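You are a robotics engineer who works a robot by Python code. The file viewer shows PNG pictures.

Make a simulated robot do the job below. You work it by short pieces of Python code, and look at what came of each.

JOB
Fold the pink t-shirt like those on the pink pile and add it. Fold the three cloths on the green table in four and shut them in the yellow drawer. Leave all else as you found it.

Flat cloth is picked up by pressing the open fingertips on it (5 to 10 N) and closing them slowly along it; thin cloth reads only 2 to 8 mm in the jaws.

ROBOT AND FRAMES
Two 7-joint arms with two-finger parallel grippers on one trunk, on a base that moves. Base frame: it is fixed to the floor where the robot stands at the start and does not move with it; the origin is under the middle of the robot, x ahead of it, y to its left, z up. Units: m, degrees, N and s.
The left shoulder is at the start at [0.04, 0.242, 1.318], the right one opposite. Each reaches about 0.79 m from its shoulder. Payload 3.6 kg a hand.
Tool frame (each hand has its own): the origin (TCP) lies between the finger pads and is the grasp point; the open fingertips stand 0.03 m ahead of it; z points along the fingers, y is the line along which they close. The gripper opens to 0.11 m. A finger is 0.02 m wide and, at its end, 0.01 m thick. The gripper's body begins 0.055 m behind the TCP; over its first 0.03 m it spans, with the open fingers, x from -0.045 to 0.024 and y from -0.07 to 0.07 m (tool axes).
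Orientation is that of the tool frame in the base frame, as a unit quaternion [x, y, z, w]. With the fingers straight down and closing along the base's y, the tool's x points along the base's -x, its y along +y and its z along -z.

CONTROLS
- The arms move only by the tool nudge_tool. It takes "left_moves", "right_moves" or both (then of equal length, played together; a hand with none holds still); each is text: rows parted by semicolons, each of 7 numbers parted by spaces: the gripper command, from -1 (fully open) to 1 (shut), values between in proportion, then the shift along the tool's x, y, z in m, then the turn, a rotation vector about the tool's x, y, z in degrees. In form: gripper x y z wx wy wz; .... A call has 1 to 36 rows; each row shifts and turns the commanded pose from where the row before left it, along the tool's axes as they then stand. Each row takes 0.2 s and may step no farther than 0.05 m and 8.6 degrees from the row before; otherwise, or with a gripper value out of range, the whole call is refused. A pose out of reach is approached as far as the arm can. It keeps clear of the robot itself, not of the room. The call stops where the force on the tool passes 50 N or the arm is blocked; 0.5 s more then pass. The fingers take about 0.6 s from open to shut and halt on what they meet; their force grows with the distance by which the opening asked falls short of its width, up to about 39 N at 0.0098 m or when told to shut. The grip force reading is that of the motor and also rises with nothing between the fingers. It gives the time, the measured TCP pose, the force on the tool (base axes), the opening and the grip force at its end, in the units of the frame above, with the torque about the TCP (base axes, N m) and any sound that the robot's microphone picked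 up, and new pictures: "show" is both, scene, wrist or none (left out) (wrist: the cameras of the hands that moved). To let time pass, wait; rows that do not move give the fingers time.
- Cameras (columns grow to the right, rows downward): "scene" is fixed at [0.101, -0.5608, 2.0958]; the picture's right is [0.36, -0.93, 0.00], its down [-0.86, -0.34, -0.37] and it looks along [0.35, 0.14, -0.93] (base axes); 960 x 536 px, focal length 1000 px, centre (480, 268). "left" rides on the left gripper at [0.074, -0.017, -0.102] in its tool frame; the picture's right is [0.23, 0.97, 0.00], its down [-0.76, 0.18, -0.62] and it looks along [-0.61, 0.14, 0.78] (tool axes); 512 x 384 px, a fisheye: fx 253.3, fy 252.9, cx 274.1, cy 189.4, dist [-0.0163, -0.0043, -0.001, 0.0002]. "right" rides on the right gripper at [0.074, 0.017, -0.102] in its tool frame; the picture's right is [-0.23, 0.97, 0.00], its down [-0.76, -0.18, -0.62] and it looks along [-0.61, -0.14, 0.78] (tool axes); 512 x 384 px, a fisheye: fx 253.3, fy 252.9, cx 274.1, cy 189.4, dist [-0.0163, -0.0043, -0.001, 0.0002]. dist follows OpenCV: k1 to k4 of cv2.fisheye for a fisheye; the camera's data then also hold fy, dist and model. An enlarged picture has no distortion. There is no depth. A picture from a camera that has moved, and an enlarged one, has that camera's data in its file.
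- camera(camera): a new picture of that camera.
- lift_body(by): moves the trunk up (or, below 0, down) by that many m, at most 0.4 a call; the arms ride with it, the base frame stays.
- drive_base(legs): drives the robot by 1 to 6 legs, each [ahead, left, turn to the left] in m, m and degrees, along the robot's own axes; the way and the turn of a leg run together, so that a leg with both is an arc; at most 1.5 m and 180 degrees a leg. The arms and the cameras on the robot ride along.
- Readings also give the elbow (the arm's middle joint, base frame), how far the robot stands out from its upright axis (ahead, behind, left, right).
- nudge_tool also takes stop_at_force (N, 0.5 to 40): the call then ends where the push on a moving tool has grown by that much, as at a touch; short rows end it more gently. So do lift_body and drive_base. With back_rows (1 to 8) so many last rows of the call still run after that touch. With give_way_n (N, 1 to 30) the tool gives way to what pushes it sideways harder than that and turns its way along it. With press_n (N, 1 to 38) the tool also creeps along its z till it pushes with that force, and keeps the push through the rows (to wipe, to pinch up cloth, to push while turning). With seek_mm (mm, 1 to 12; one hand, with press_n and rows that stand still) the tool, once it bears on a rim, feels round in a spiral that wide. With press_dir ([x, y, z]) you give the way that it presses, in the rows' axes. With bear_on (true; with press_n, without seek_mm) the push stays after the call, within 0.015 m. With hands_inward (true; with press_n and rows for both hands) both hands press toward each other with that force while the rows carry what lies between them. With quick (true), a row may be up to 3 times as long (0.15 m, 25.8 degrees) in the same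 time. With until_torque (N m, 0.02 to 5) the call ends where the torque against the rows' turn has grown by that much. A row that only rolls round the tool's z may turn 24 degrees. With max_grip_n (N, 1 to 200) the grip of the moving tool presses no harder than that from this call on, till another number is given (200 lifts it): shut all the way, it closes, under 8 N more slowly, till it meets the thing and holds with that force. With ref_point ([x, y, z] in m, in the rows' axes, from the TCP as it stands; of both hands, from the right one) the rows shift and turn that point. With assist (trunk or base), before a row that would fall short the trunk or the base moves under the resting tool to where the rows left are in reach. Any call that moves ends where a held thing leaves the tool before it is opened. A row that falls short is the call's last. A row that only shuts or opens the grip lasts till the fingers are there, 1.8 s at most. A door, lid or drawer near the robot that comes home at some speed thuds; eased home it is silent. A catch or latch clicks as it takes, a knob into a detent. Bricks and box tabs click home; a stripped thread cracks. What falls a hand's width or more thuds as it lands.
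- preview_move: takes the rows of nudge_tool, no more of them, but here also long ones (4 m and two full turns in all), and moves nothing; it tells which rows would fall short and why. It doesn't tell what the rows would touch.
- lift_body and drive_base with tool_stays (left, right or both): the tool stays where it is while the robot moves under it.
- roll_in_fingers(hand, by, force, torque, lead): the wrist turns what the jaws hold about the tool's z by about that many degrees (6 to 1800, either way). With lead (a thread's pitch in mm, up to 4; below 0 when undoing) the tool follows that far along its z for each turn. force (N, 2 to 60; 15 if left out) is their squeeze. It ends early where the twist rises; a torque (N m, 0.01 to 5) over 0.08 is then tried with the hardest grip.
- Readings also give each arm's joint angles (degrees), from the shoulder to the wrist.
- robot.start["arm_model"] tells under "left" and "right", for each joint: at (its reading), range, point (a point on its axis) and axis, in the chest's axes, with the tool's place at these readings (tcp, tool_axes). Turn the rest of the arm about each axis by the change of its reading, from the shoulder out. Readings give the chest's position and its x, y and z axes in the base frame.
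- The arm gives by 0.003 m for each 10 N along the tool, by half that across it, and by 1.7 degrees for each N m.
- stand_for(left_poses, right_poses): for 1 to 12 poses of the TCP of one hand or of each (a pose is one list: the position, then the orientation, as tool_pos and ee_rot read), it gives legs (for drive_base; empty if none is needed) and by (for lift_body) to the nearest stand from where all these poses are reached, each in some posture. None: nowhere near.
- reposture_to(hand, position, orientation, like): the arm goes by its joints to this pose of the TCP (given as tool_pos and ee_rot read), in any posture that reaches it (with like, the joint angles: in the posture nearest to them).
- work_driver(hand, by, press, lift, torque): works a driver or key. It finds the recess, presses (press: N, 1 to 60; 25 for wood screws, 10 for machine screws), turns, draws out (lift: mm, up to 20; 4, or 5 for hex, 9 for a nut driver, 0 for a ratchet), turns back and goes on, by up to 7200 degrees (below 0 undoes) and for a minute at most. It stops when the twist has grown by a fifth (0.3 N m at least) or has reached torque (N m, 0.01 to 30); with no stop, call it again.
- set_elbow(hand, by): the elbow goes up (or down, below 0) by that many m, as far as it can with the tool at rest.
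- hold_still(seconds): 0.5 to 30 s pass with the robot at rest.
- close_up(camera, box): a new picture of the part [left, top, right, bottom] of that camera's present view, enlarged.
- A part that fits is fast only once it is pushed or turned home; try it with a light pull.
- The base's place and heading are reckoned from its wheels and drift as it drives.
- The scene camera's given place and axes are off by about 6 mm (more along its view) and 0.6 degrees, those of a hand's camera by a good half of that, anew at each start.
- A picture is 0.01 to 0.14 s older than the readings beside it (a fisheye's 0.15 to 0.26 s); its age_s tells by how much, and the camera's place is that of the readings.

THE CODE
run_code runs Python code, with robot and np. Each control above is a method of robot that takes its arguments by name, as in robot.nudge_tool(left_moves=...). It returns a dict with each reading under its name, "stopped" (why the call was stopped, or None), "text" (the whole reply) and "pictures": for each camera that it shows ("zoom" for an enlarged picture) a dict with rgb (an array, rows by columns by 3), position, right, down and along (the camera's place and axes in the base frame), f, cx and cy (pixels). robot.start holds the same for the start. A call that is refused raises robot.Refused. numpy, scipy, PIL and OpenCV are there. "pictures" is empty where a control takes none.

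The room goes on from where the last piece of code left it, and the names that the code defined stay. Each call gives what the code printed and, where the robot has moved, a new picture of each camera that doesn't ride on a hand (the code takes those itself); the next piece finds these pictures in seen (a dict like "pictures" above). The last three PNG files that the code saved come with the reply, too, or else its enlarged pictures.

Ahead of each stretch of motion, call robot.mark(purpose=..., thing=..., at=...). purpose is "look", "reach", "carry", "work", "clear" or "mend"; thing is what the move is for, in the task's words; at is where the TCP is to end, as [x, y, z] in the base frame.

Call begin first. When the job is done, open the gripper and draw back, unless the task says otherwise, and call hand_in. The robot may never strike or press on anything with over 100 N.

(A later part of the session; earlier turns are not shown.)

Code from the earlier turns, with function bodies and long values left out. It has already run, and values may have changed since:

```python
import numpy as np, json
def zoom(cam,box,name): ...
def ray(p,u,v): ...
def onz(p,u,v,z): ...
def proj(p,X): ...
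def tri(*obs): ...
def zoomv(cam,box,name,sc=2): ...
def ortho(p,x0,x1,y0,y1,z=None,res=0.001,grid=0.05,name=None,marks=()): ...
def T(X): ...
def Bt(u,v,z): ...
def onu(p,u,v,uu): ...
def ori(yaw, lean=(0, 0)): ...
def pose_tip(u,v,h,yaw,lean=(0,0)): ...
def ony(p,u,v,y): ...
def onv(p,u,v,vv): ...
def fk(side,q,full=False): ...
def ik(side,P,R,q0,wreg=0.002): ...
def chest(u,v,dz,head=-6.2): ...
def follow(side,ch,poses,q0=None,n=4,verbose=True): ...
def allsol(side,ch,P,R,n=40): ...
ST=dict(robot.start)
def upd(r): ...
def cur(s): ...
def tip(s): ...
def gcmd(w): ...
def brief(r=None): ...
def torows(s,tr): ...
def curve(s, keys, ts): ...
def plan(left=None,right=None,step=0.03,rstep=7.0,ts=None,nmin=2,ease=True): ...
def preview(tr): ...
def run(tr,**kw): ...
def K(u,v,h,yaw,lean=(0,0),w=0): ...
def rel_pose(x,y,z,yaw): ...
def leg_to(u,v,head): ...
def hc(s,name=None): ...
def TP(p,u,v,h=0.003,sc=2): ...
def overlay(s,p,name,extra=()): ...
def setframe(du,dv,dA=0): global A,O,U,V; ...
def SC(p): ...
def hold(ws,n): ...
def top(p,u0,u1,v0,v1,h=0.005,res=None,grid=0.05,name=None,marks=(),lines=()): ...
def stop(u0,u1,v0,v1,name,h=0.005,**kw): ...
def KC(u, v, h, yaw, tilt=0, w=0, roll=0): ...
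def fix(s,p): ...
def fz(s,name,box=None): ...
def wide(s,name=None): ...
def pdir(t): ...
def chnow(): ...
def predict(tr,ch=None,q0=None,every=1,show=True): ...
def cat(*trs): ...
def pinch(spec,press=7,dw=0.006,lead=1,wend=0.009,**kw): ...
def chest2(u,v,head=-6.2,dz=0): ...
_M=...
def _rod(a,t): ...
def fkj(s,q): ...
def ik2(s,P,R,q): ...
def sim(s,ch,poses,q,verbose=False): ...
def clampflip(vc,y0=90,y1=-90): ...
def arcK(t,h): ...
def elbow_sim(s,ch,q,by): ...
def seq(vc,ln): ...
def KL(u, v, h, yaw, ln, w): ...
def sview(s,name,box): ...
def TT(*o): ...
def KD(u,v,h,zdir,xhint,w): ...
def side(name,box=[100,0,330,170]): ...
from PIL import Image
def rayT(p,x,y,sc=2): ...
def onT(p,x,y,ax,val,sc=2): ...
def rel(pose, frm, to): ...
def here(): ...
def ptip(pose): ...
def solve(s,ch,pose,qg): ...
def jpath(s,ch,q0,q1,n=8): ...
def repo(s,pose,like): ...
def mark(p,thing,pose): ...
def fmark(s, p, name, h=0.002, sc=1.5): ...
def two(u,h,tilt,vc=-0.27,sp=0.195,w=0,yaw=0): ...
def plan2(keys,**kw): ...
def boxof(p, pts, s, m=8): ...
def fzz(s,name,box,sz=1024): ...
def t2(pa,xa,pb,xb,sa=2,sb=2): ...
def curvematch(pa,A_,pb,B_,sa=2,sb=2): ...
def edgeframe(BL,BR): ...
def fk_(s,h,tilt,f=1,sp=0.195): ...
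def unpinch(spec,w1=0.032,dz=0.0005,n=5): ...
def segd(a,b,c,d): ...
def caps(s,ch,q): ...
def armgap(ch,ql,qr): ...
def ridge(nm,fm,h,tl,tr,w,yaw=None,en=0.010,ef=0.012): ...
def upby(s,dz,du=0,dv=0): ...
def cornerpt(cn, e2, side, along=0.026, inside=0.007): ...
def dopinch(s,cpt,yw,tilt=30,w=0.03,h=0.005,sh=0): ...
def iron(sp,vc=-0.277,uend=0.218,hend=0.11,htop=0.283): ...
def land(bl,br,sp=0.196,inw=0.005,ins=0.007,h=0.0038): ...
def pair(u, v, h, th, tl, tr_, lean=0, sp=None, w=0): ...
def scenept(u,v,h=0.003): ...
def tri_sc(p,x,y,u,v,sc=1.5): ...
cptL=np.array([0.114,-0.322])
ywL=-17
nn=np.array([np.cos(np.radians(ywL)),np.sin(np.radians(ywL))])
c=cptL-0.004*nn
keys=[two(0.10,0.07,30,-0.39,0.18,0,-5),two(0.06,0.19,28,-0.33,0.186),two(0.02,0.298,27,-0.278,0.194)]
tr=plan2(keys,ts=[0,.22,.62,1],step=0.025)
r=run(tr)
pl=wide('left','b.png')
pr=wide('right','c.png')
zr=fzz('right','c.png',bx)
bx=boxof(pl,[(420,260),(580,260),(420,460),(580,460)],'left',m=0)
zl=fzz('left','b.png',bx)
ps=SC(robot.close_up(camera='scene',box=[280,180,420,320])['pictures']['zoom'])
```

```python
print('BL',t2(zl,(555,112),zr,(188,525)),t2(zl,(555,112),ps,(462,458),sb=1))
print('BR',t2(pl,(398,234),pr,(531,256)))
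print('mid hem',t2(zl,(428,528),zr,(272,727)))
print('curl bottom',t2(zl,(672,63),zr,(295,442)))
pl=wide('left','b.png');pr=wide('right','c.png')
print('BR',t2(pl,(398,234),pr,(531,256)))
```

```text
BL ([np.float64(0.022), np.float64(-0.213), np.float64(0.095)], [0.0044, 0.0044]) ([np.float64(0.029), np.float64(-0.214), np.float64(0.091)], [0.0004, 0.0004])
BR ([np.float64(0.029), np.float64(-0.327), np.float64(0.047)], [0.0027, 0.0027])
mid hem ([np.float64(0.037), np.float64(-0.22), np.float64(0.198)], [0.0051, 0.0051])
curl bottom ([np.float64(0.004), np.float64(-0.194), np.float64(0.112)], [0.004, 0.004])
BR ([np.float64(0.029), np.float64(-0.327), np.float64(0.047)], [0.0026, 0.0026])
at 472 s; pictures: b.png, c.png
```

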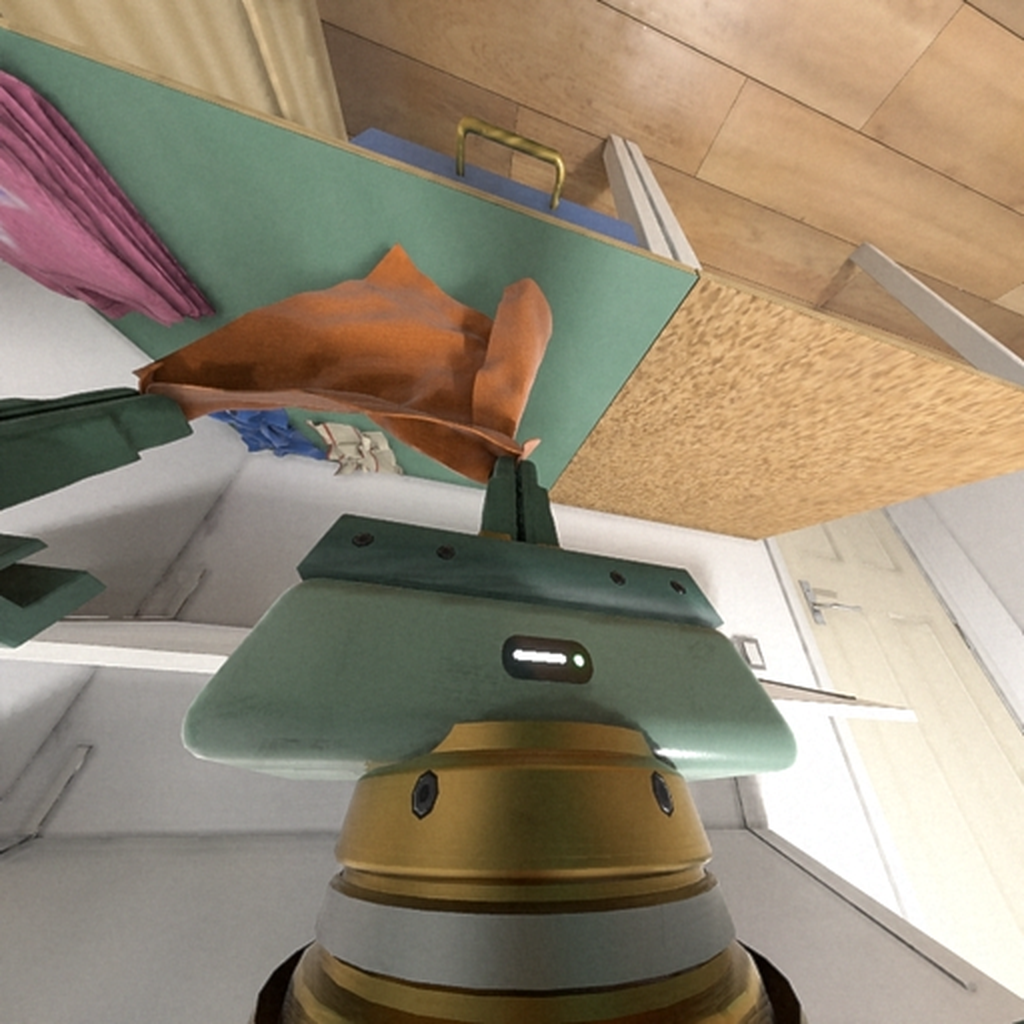

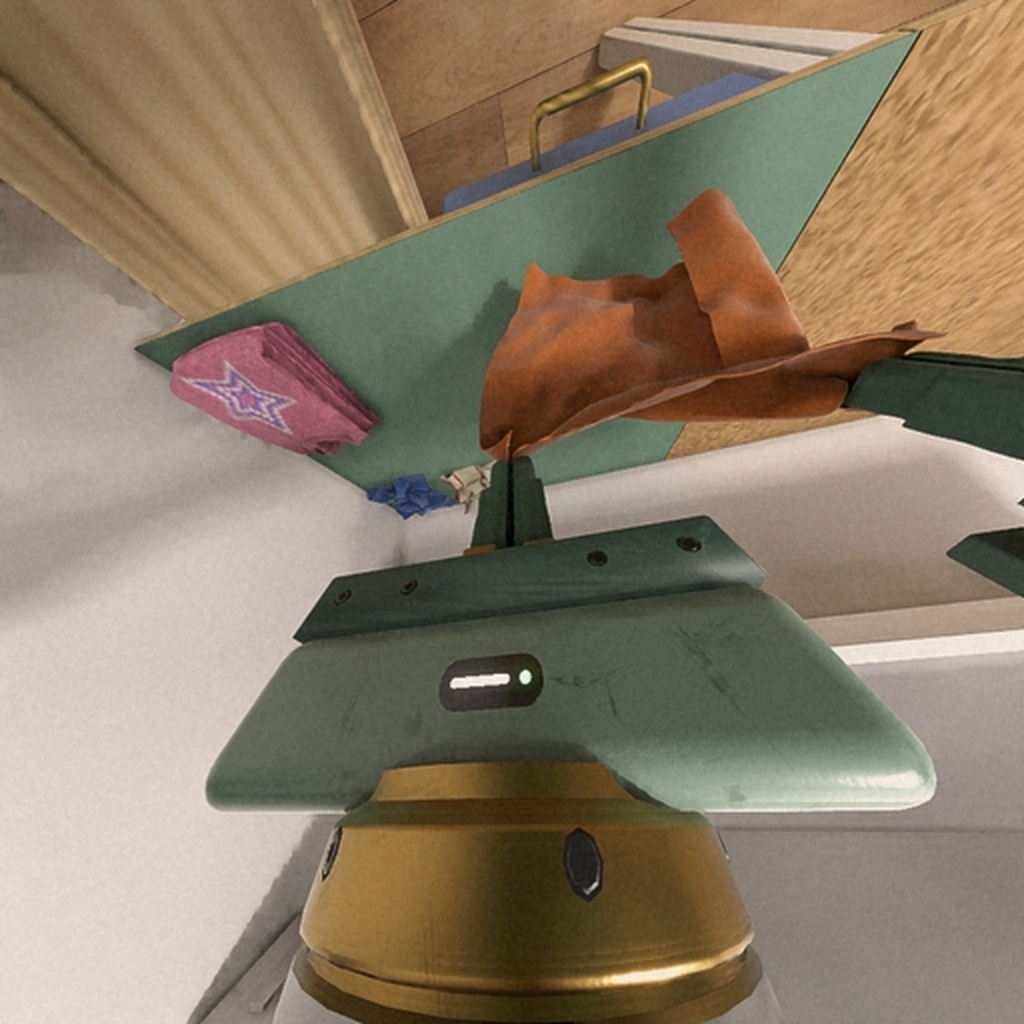

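```python
sp=0.197
keys,tr=iron(sp)
mark('work','orange cloth, lay it flat',keys[-1][0])
r=run(tr);brief(r)
ps=stop(-0.04,0.3,-0.45,-0.11,'a.png')
pl=wide('left','b.png');pr=wide('right','c.png')
```

```text
left tip [ 0.227 -0.177  0.114] w 0.0022 gf 38.8 F [-0.4, -0.2, -0.4] q [94.6, 33.2, -96.4, 91.4, 91.4, -89.1, 100.0] elb [0.016 0.078 1.163]
right tip [ 0.228 -0.375  0.115] w 0.002 gf 38.8 F [0.1, 1.0, 0.4] q [92.7, 8.6, -93.2, 66.3, 93.1, -82.5, 74.8] elb [-0.07  -0.567  1.152]
t 477.5 base [0.0391, -0.2269, -16.6] chest [0.0872, -0.243, 1.1876]
at 478 s; pictures: scene, a.png, b.png, c.png
```

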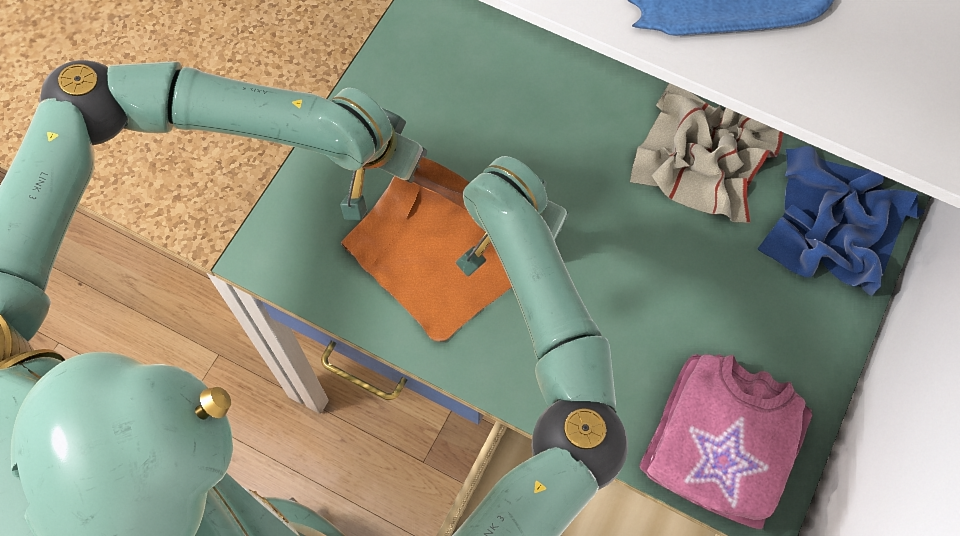

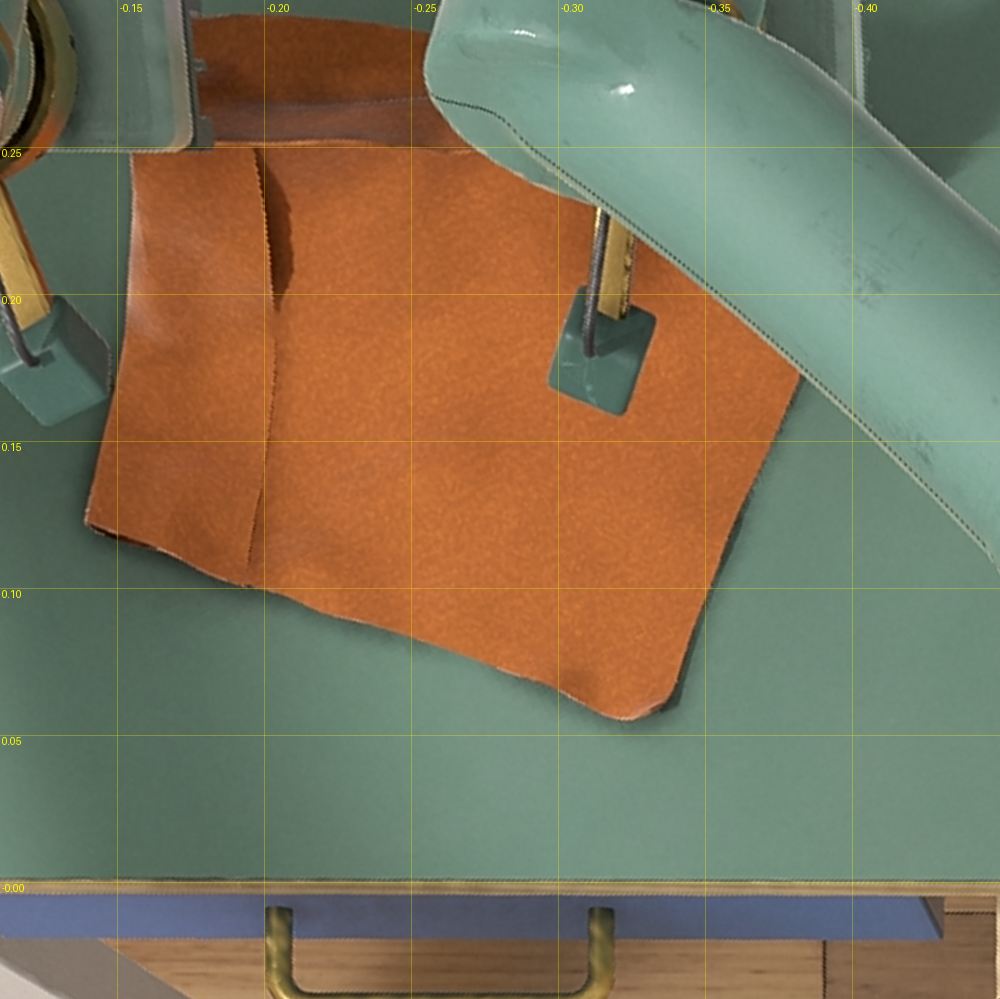

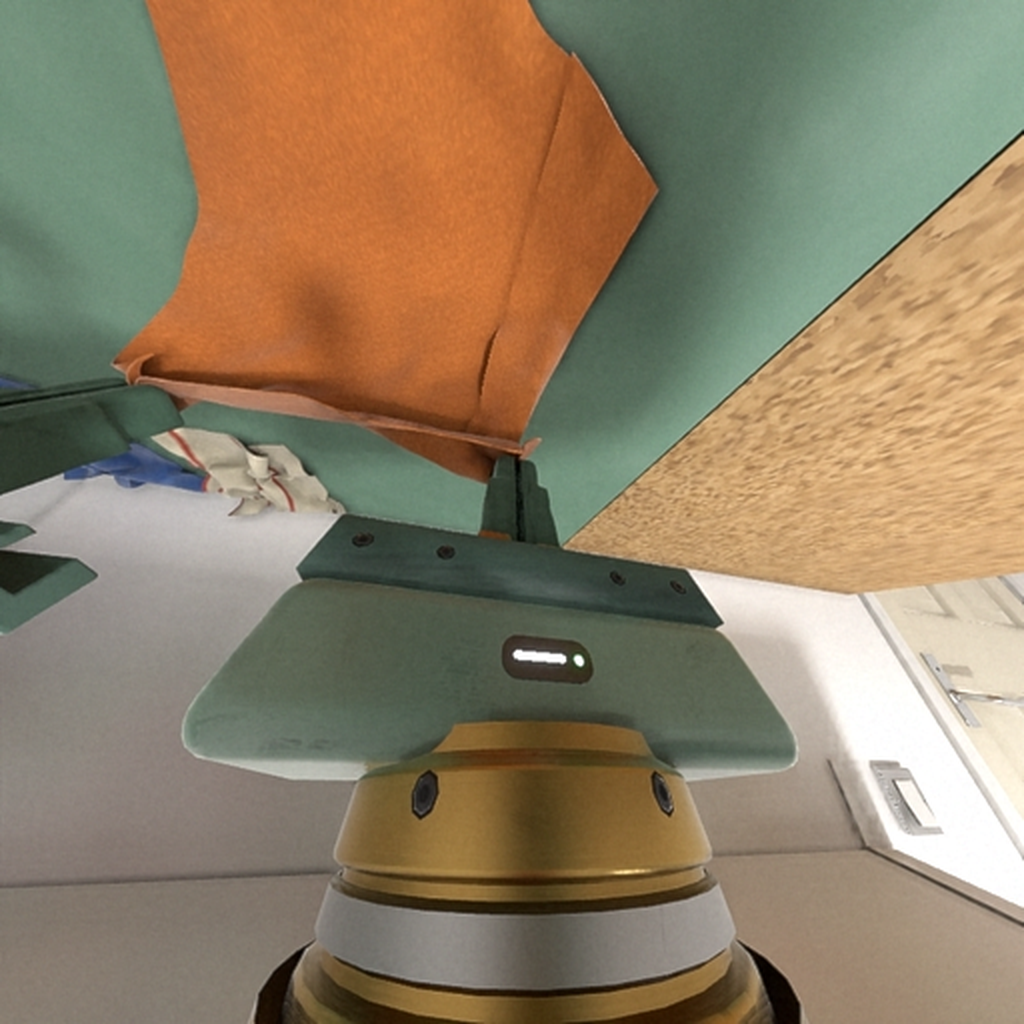

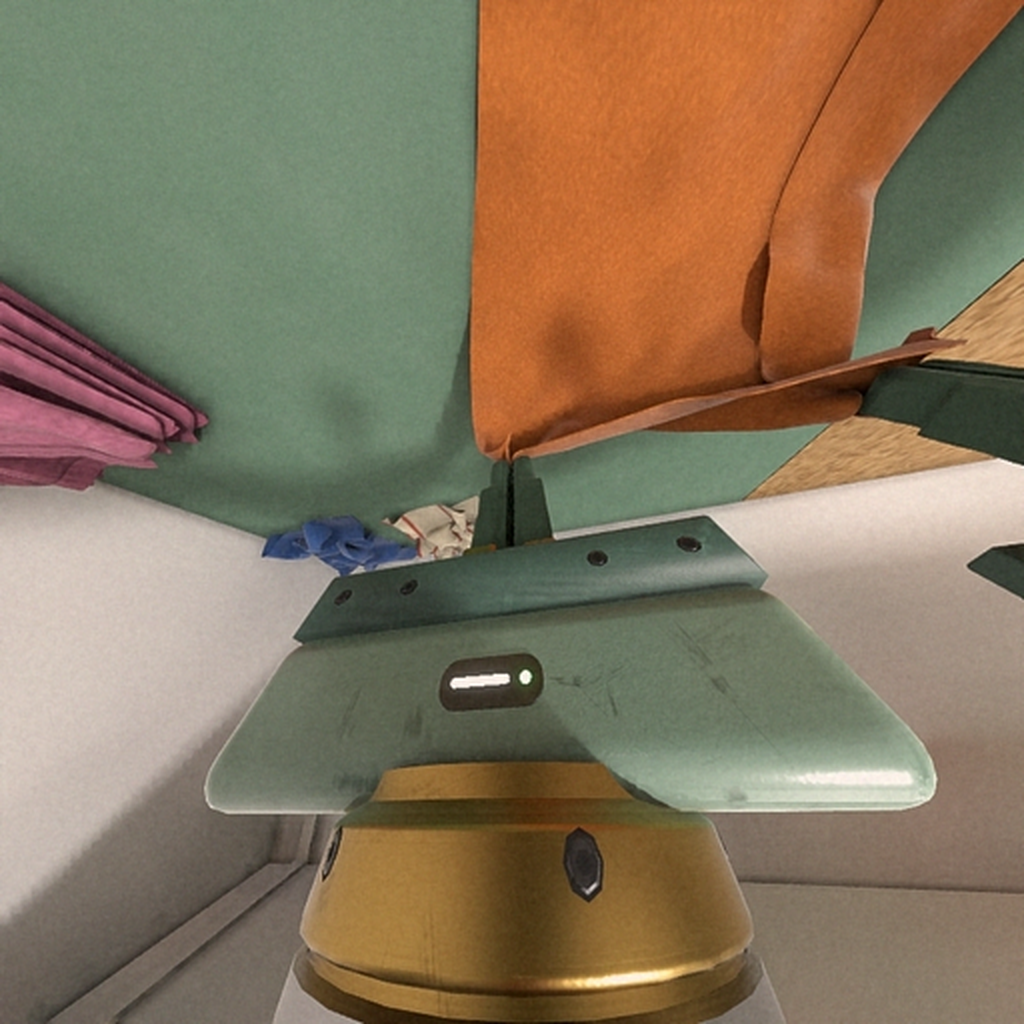

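```python
bx=boxof(pr,[(720,280),(960,280),(720,450),(960,450)],'right',m=0);print(bx)
zr=fzz('right','c.png',bx)
bx=boxof(pl,[(420,360),(570,360),(420,520),(570,520)],'left',m=0);print(bx)
zl=fzz('left','b.png',bx)
ps=SC(robot.close_up(camera='scene',box=[370,130,490,230])['pictures']['zoom']);Image.fromarray(ps['rgb']).save('a.png')
```

```text
[426, 20, 512, 153]
[181, 50, 334, 199]
at 478 s; pictures: c.png, b.png, a.png
```

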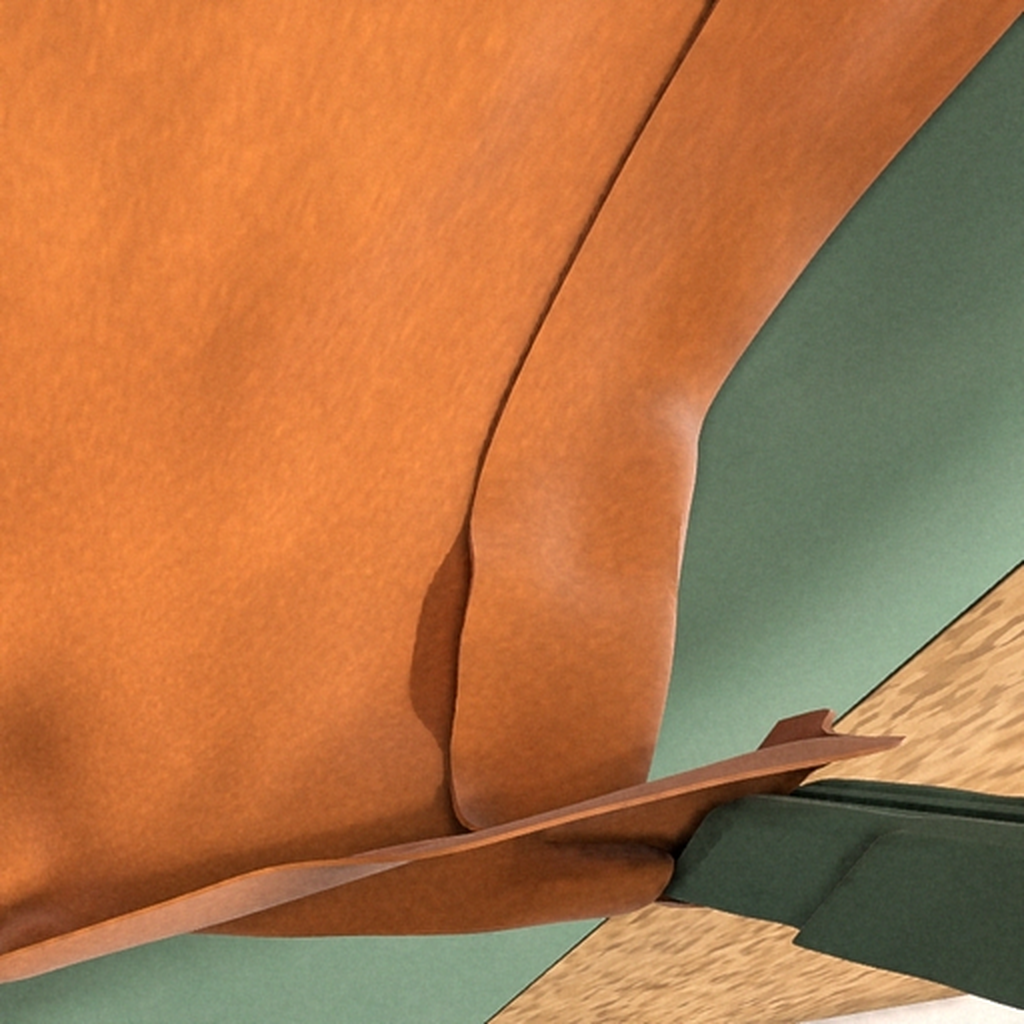

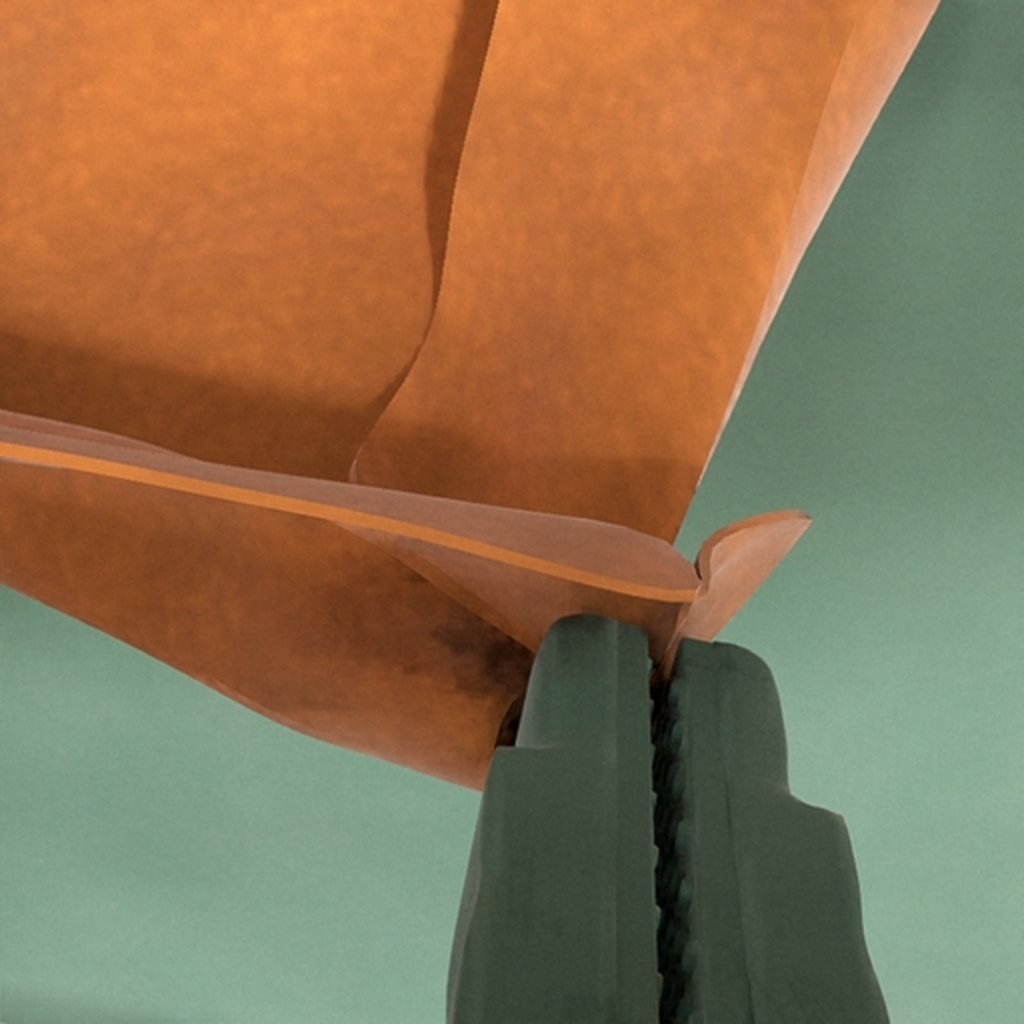

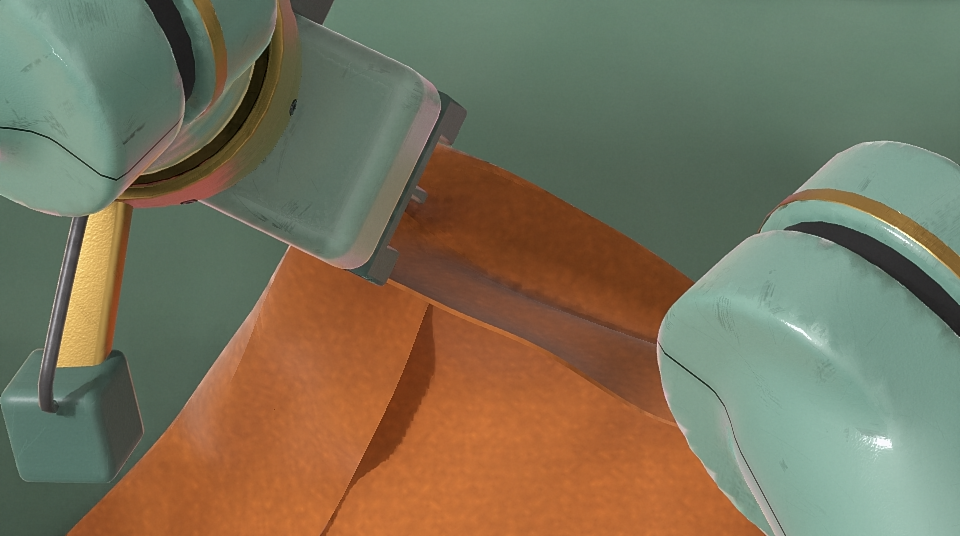

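```python
ch=chnow()
for tl,yl,trr in((45,35,45),(35,45,50),(25,50,52),(45,0,45)):
    ksL=[KC(0.2,-0.178,0.2,yl*0.4,(22+tl)/2),KC(0.13,-0.18,0.29,yl,tl)]
    ksR=[KC(0.2,-0.375,0.2,0,(22+trr)/2),KC(0.13,-0.375,0.29,0,trr)]
    for s,ks in(('left',ksL),('right',ksR)):
        q,i=sim(s,ch,ks,np.array(ST[s+'_joint angles']));print(tl,yl,s,q.round(0),i)
print(_M['left'][5])
```

```text
45 35 left [ 139.   15. -122.  111.  122. -108.  166.] {'step': 16, 'margin': 6, 'err': np.float64(0.0), 'elbv': np.float64(-0.006), 'path': 81}
45 35 right [113.  26. -92. 114.  87. -95. 111.] {'step': 8, 'margin': 30, 'err': np.float64(0.0), 'elbv': np.float64(-0.649), 'path': 47}
35 45 left [ 139.   15. -123.  102.  133. -107.  163.] {'step': 15, 'margin': 8, 'err': np.float64(0.0), 'elbv': np.float64(-0.002), 'path': 79}
35 45 right [112.  26. -93. 117.  81. -96. 115.] {'step': 8, 'margin': 27, 'err': np.float64(0.0), 'elbv': np.float64(-0.653), 'path': 51}
25 50 left [ 129.   23. -110.   98.  138. -118.  169.] {'step': 12, 'margin': 3, 'err': np.float64(0.0), 'elbv': np.float64(0.03), 'path': 69}
25 50 right [111.  27. -94. 119.  78. -96. 116.] {'step': 8, 'margin': 25, 'err': np.float64(0.0), 'elbv': np.float64(-0.654), 'path': 52}
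45 0 left [ 119.   39.  -97.  128.   98. -112.  136.] {'step': 6, 'margin': 16, 'err': np.float64(0.0), 'elbv': np.float64(0.085), 'path': 38}
45 0 right [113.  26. -92. 114.  87. -95. 111.] {'step': 8, 'margin': 30, 'err': np.float64(0.0), 'elbv': np.float64(-0.649), 'path': 47}
[[ -66.  170.]
 [ -23.  147.]
 [-147.  147.]
 [   2.  144.]
 [-164.  164.]
 [-164.  164.]
 [-172.  172.]]
at 478 s; pictures: none, as the robot has not moved
```

```python
ksL=[KC(0.2,-0.178,0.2,14,28),KC(0.15,-0.181,0.29,35,36)]
ksR=[KC(0.2,-0.375,0.2,0,35),KC(0.15,-0.375,0.29,0,50)]
mark('mend','orange cloth, free the tucked hem',ksL[-1])
r=run(plan(left=ksL,right=ksR,step=0.025,rstep=5));brief(r)
r=robot.hold_still(seconds=0.5)
pl=wide('left','b.png');pr=wide('right','a.png')
bx=boxof(pr,[(700,240),(960,240),(700,450),(960,450)],'right',m=0);print(bx)
zr=fzz('right','c.png',bx)
```

```text
left tip [ 0.157 -0.175  0.296] w 0.0022 gf 38.7 F [-0.2, 0.2, -0.4] q [127.6, 22.9, -109.1, 103.5, 124.2, -119.1, 160.9] elb [-0.004  0.03   1.323]
right tip [ 0.155 -0.376  0.297] w 0.002 gf 39.9 F [-0.1, 0.3, 0.5] q [109.4, 25.4, -92.1, 113.2, 78.8, -94.4, 111.3] elb [-0.108 -0.649  1.241]
t 479.9 base [0.0391, -0.2269, -16.6] chest [0.0867, -0.2433, 1.1883]
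[407, 0, 512, 153]
at 482 s; pictures: scene, b.png, a.png, c.png
```

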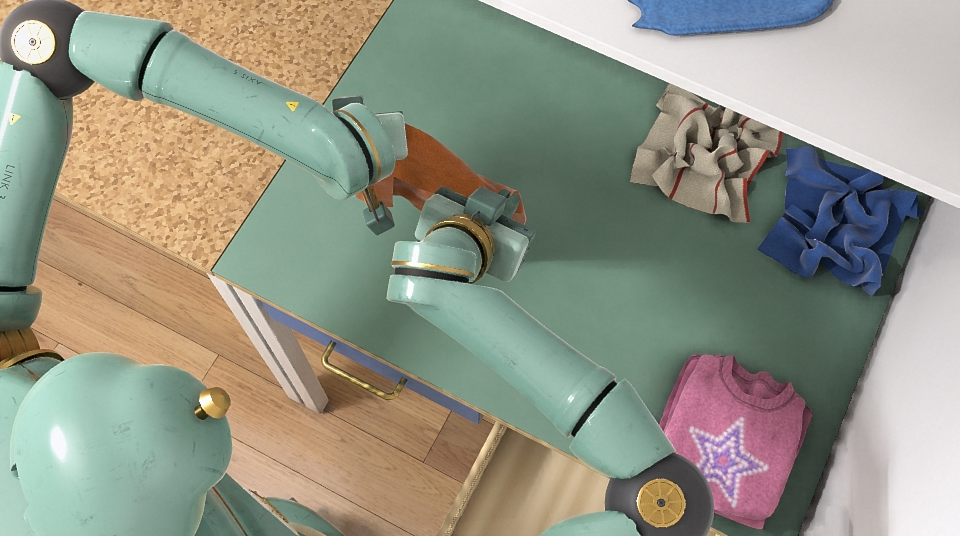

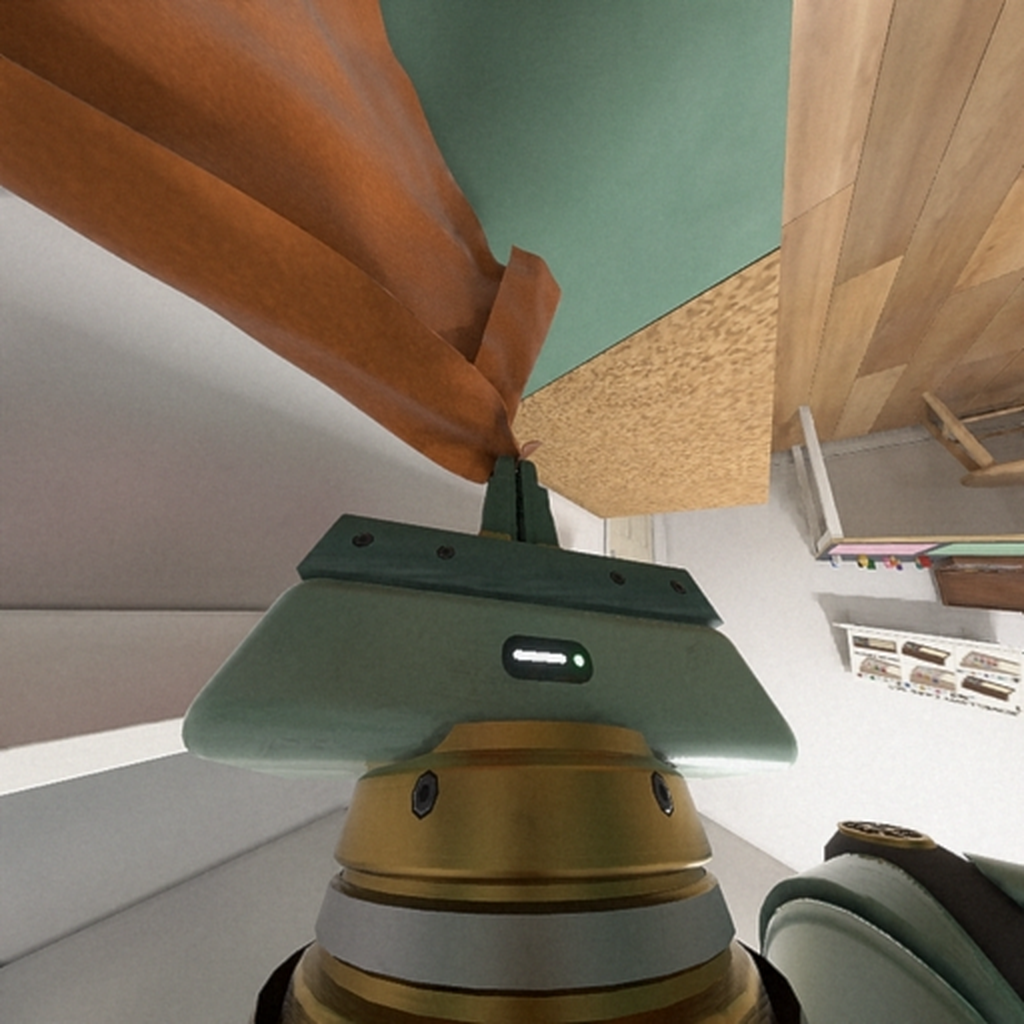

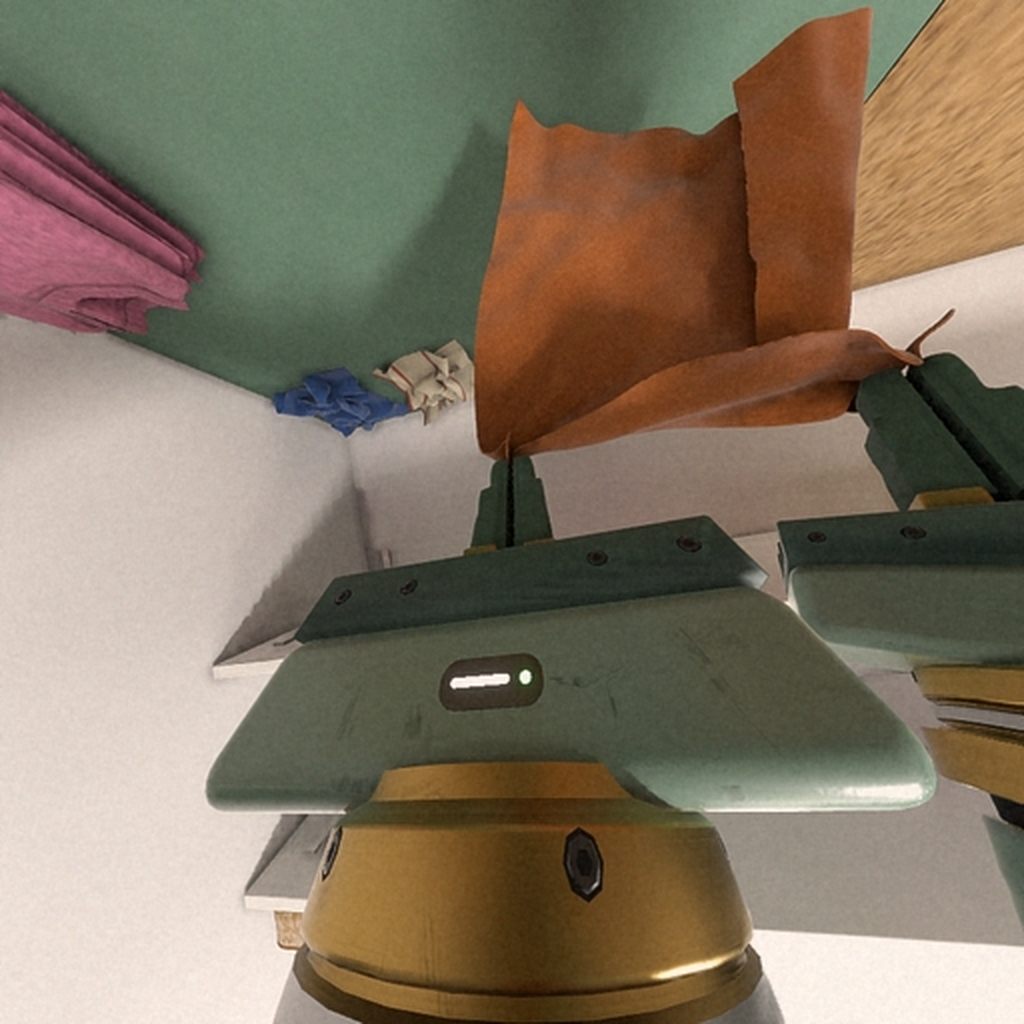

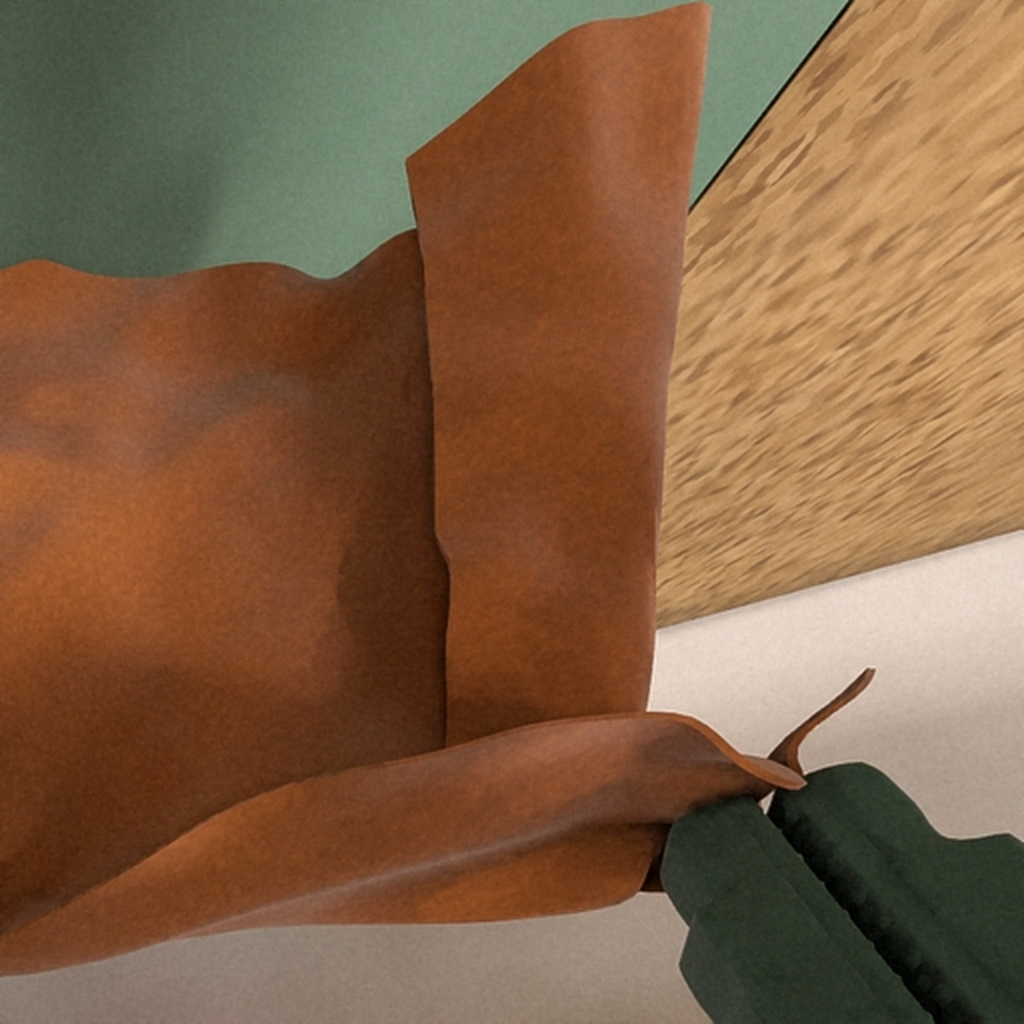

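```python
sp=0.195;vc=-0.277
keys=[two(0.275,0.245,38,vc,sp),two(0.245,0.19,36,vc,sp),two(0.175,0.115,33,vc,sp),two(0.105,0.05,30,vc,sp),two(0.055,0.007,30,vc,sp)]
tr=plan2(keys,ts=[0,.33,.46,.66,.85,1],step=0.02,rstep=5)
for s in tr: print(s,sim(s,chnow(),tr[s],np.array(ST[s+'_joint angles'])))
mark('mend','orange cloth, lay it face up',keys[-1][0])
r=run(tr);brief(r)
ps=stop(-0.02,0.36,-0.47,-0.09,'a.png')
pl=wide('left','b.png');pr=wide('right','c.png')
```

```text
left (array([  80.50216587,   35.32129634, -108.74877953,  122.55583055,   63.03293474, -100.7580838 ,  141.11542703]), {'step': 9, 'margin': 14, 'err': np.float64(0.0), 'elbv': np.float64(0.031), 'path': 102})
right (array([  81.48196306,   23.92470921, -106.35714691,  110.42908366,   60.33069896,  -85.92572896,  115.38967668]), {'step': 7, 'margin': 32, 'err': np.float64(0.0), 'elbv': np.float64(-0.647), 'path': 92})
left tip [ 0.063 -0.182  0.013] w 0.002 gf 39.6 F [0.2, 0.7, 2.6] q [80.3, 35.2, -108.4, 122.6, 62.8, -100.7, 141.3] elb [-0.004  0.092  1.093]
right tip [ 0.064 -0.375  0.012] w 0.002 gf 39.2 F [0.2, 0.6, 0.5] q [81.1, 24.0, -105.9, 110.4, 60.3, -86.4, 114.9] elb [-0.116 -0.642  1.09 ]
t 487.6 base [0.0391, -0.2269, -16.6] chest [0.0863, -0.2432, 1.1887]
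at 488 s; pictures: scene, a.png, b.png, c.png
```

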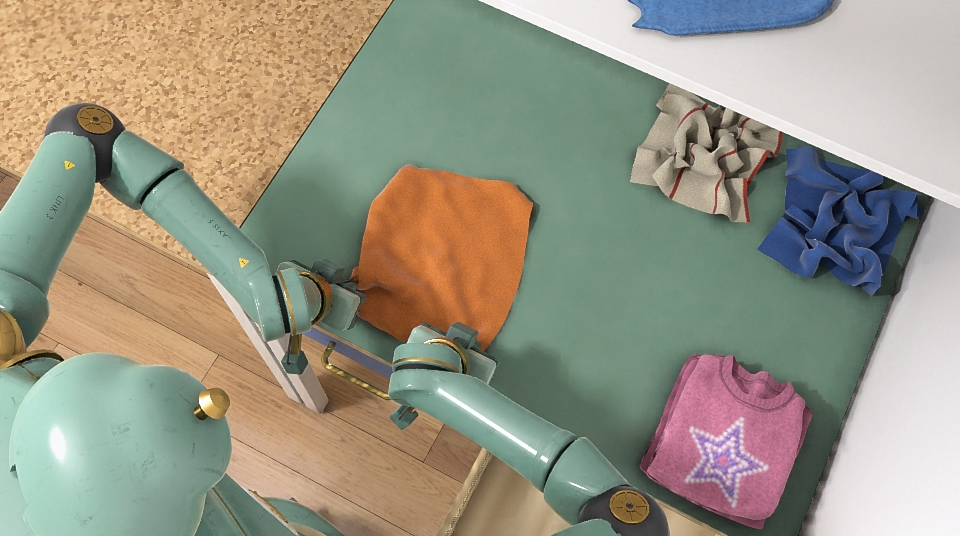

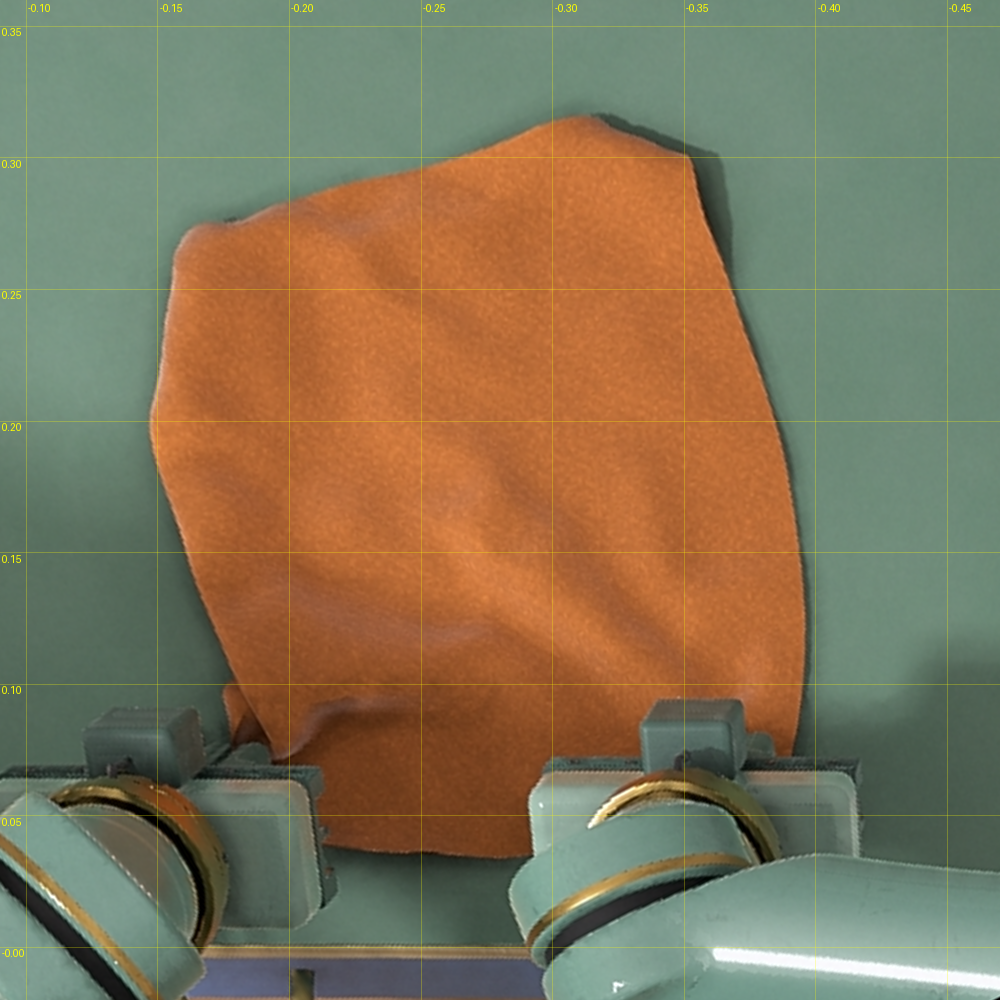

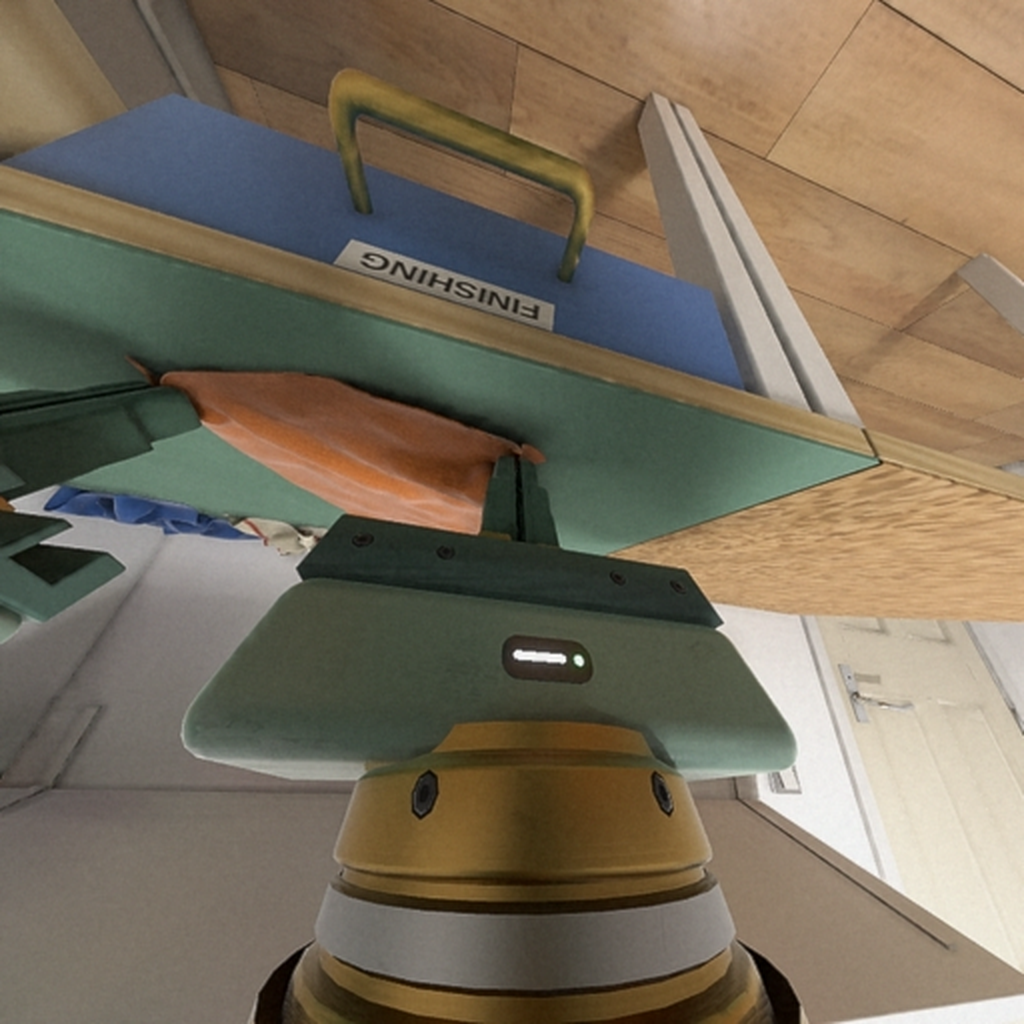

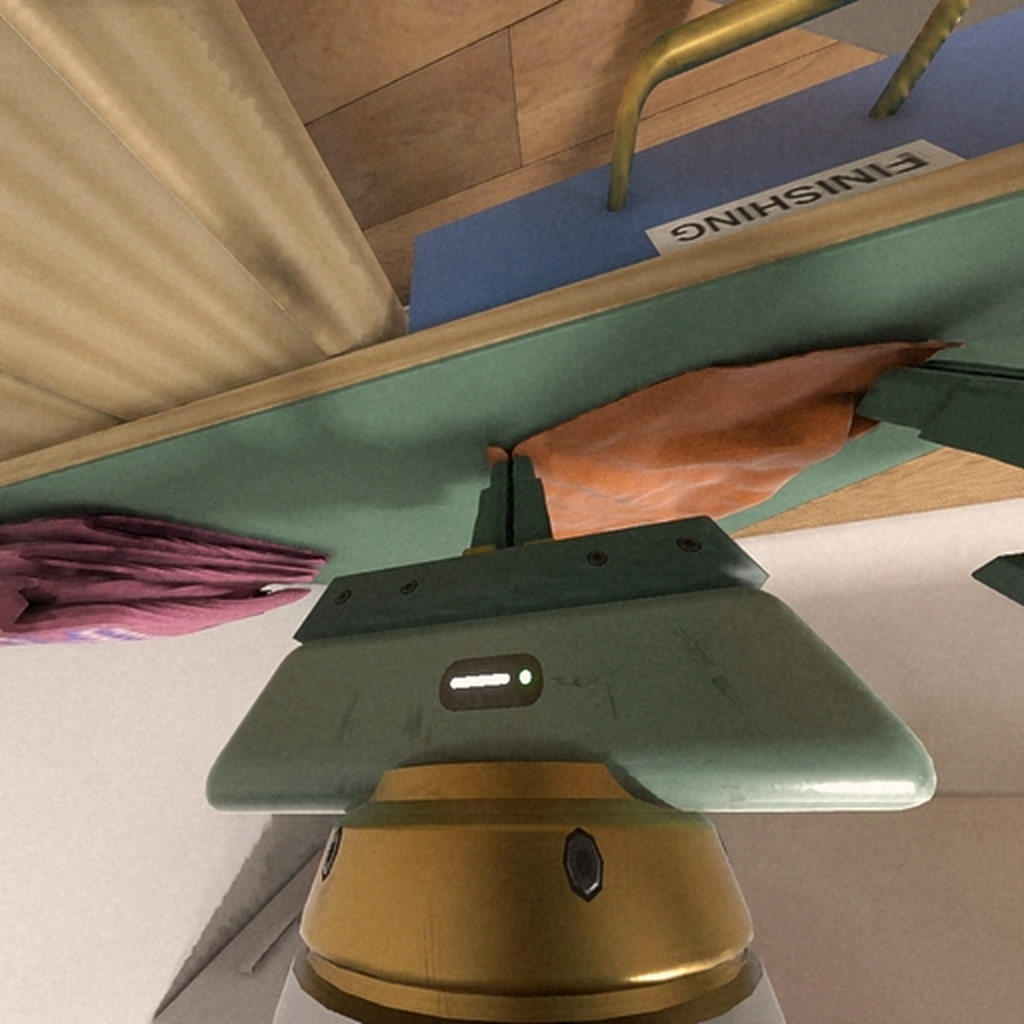

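```python
ps=SC(robot.close_up(camera='scene',box=[325,245,405,315])['pictures']['zoom']);Image.fromarray(ps['rgb']).save('a.png')
bx=boxof(pr,[(780,330),(970,330),(780,480),(970,480)],'right',m=0);print(bx)
zr=fzz('right','c.png',bx)
bx=boxof(pl,[(440,410),(570,410),(440,540),(570,540)],'left',m=0);print(bx)
zl=fzz('left','b.png',bx)
```

```text
[466, 59, 512, 171]
[200, 90, 333, 219]
at 488 s; pictures: a.png, c.png, b.png
```

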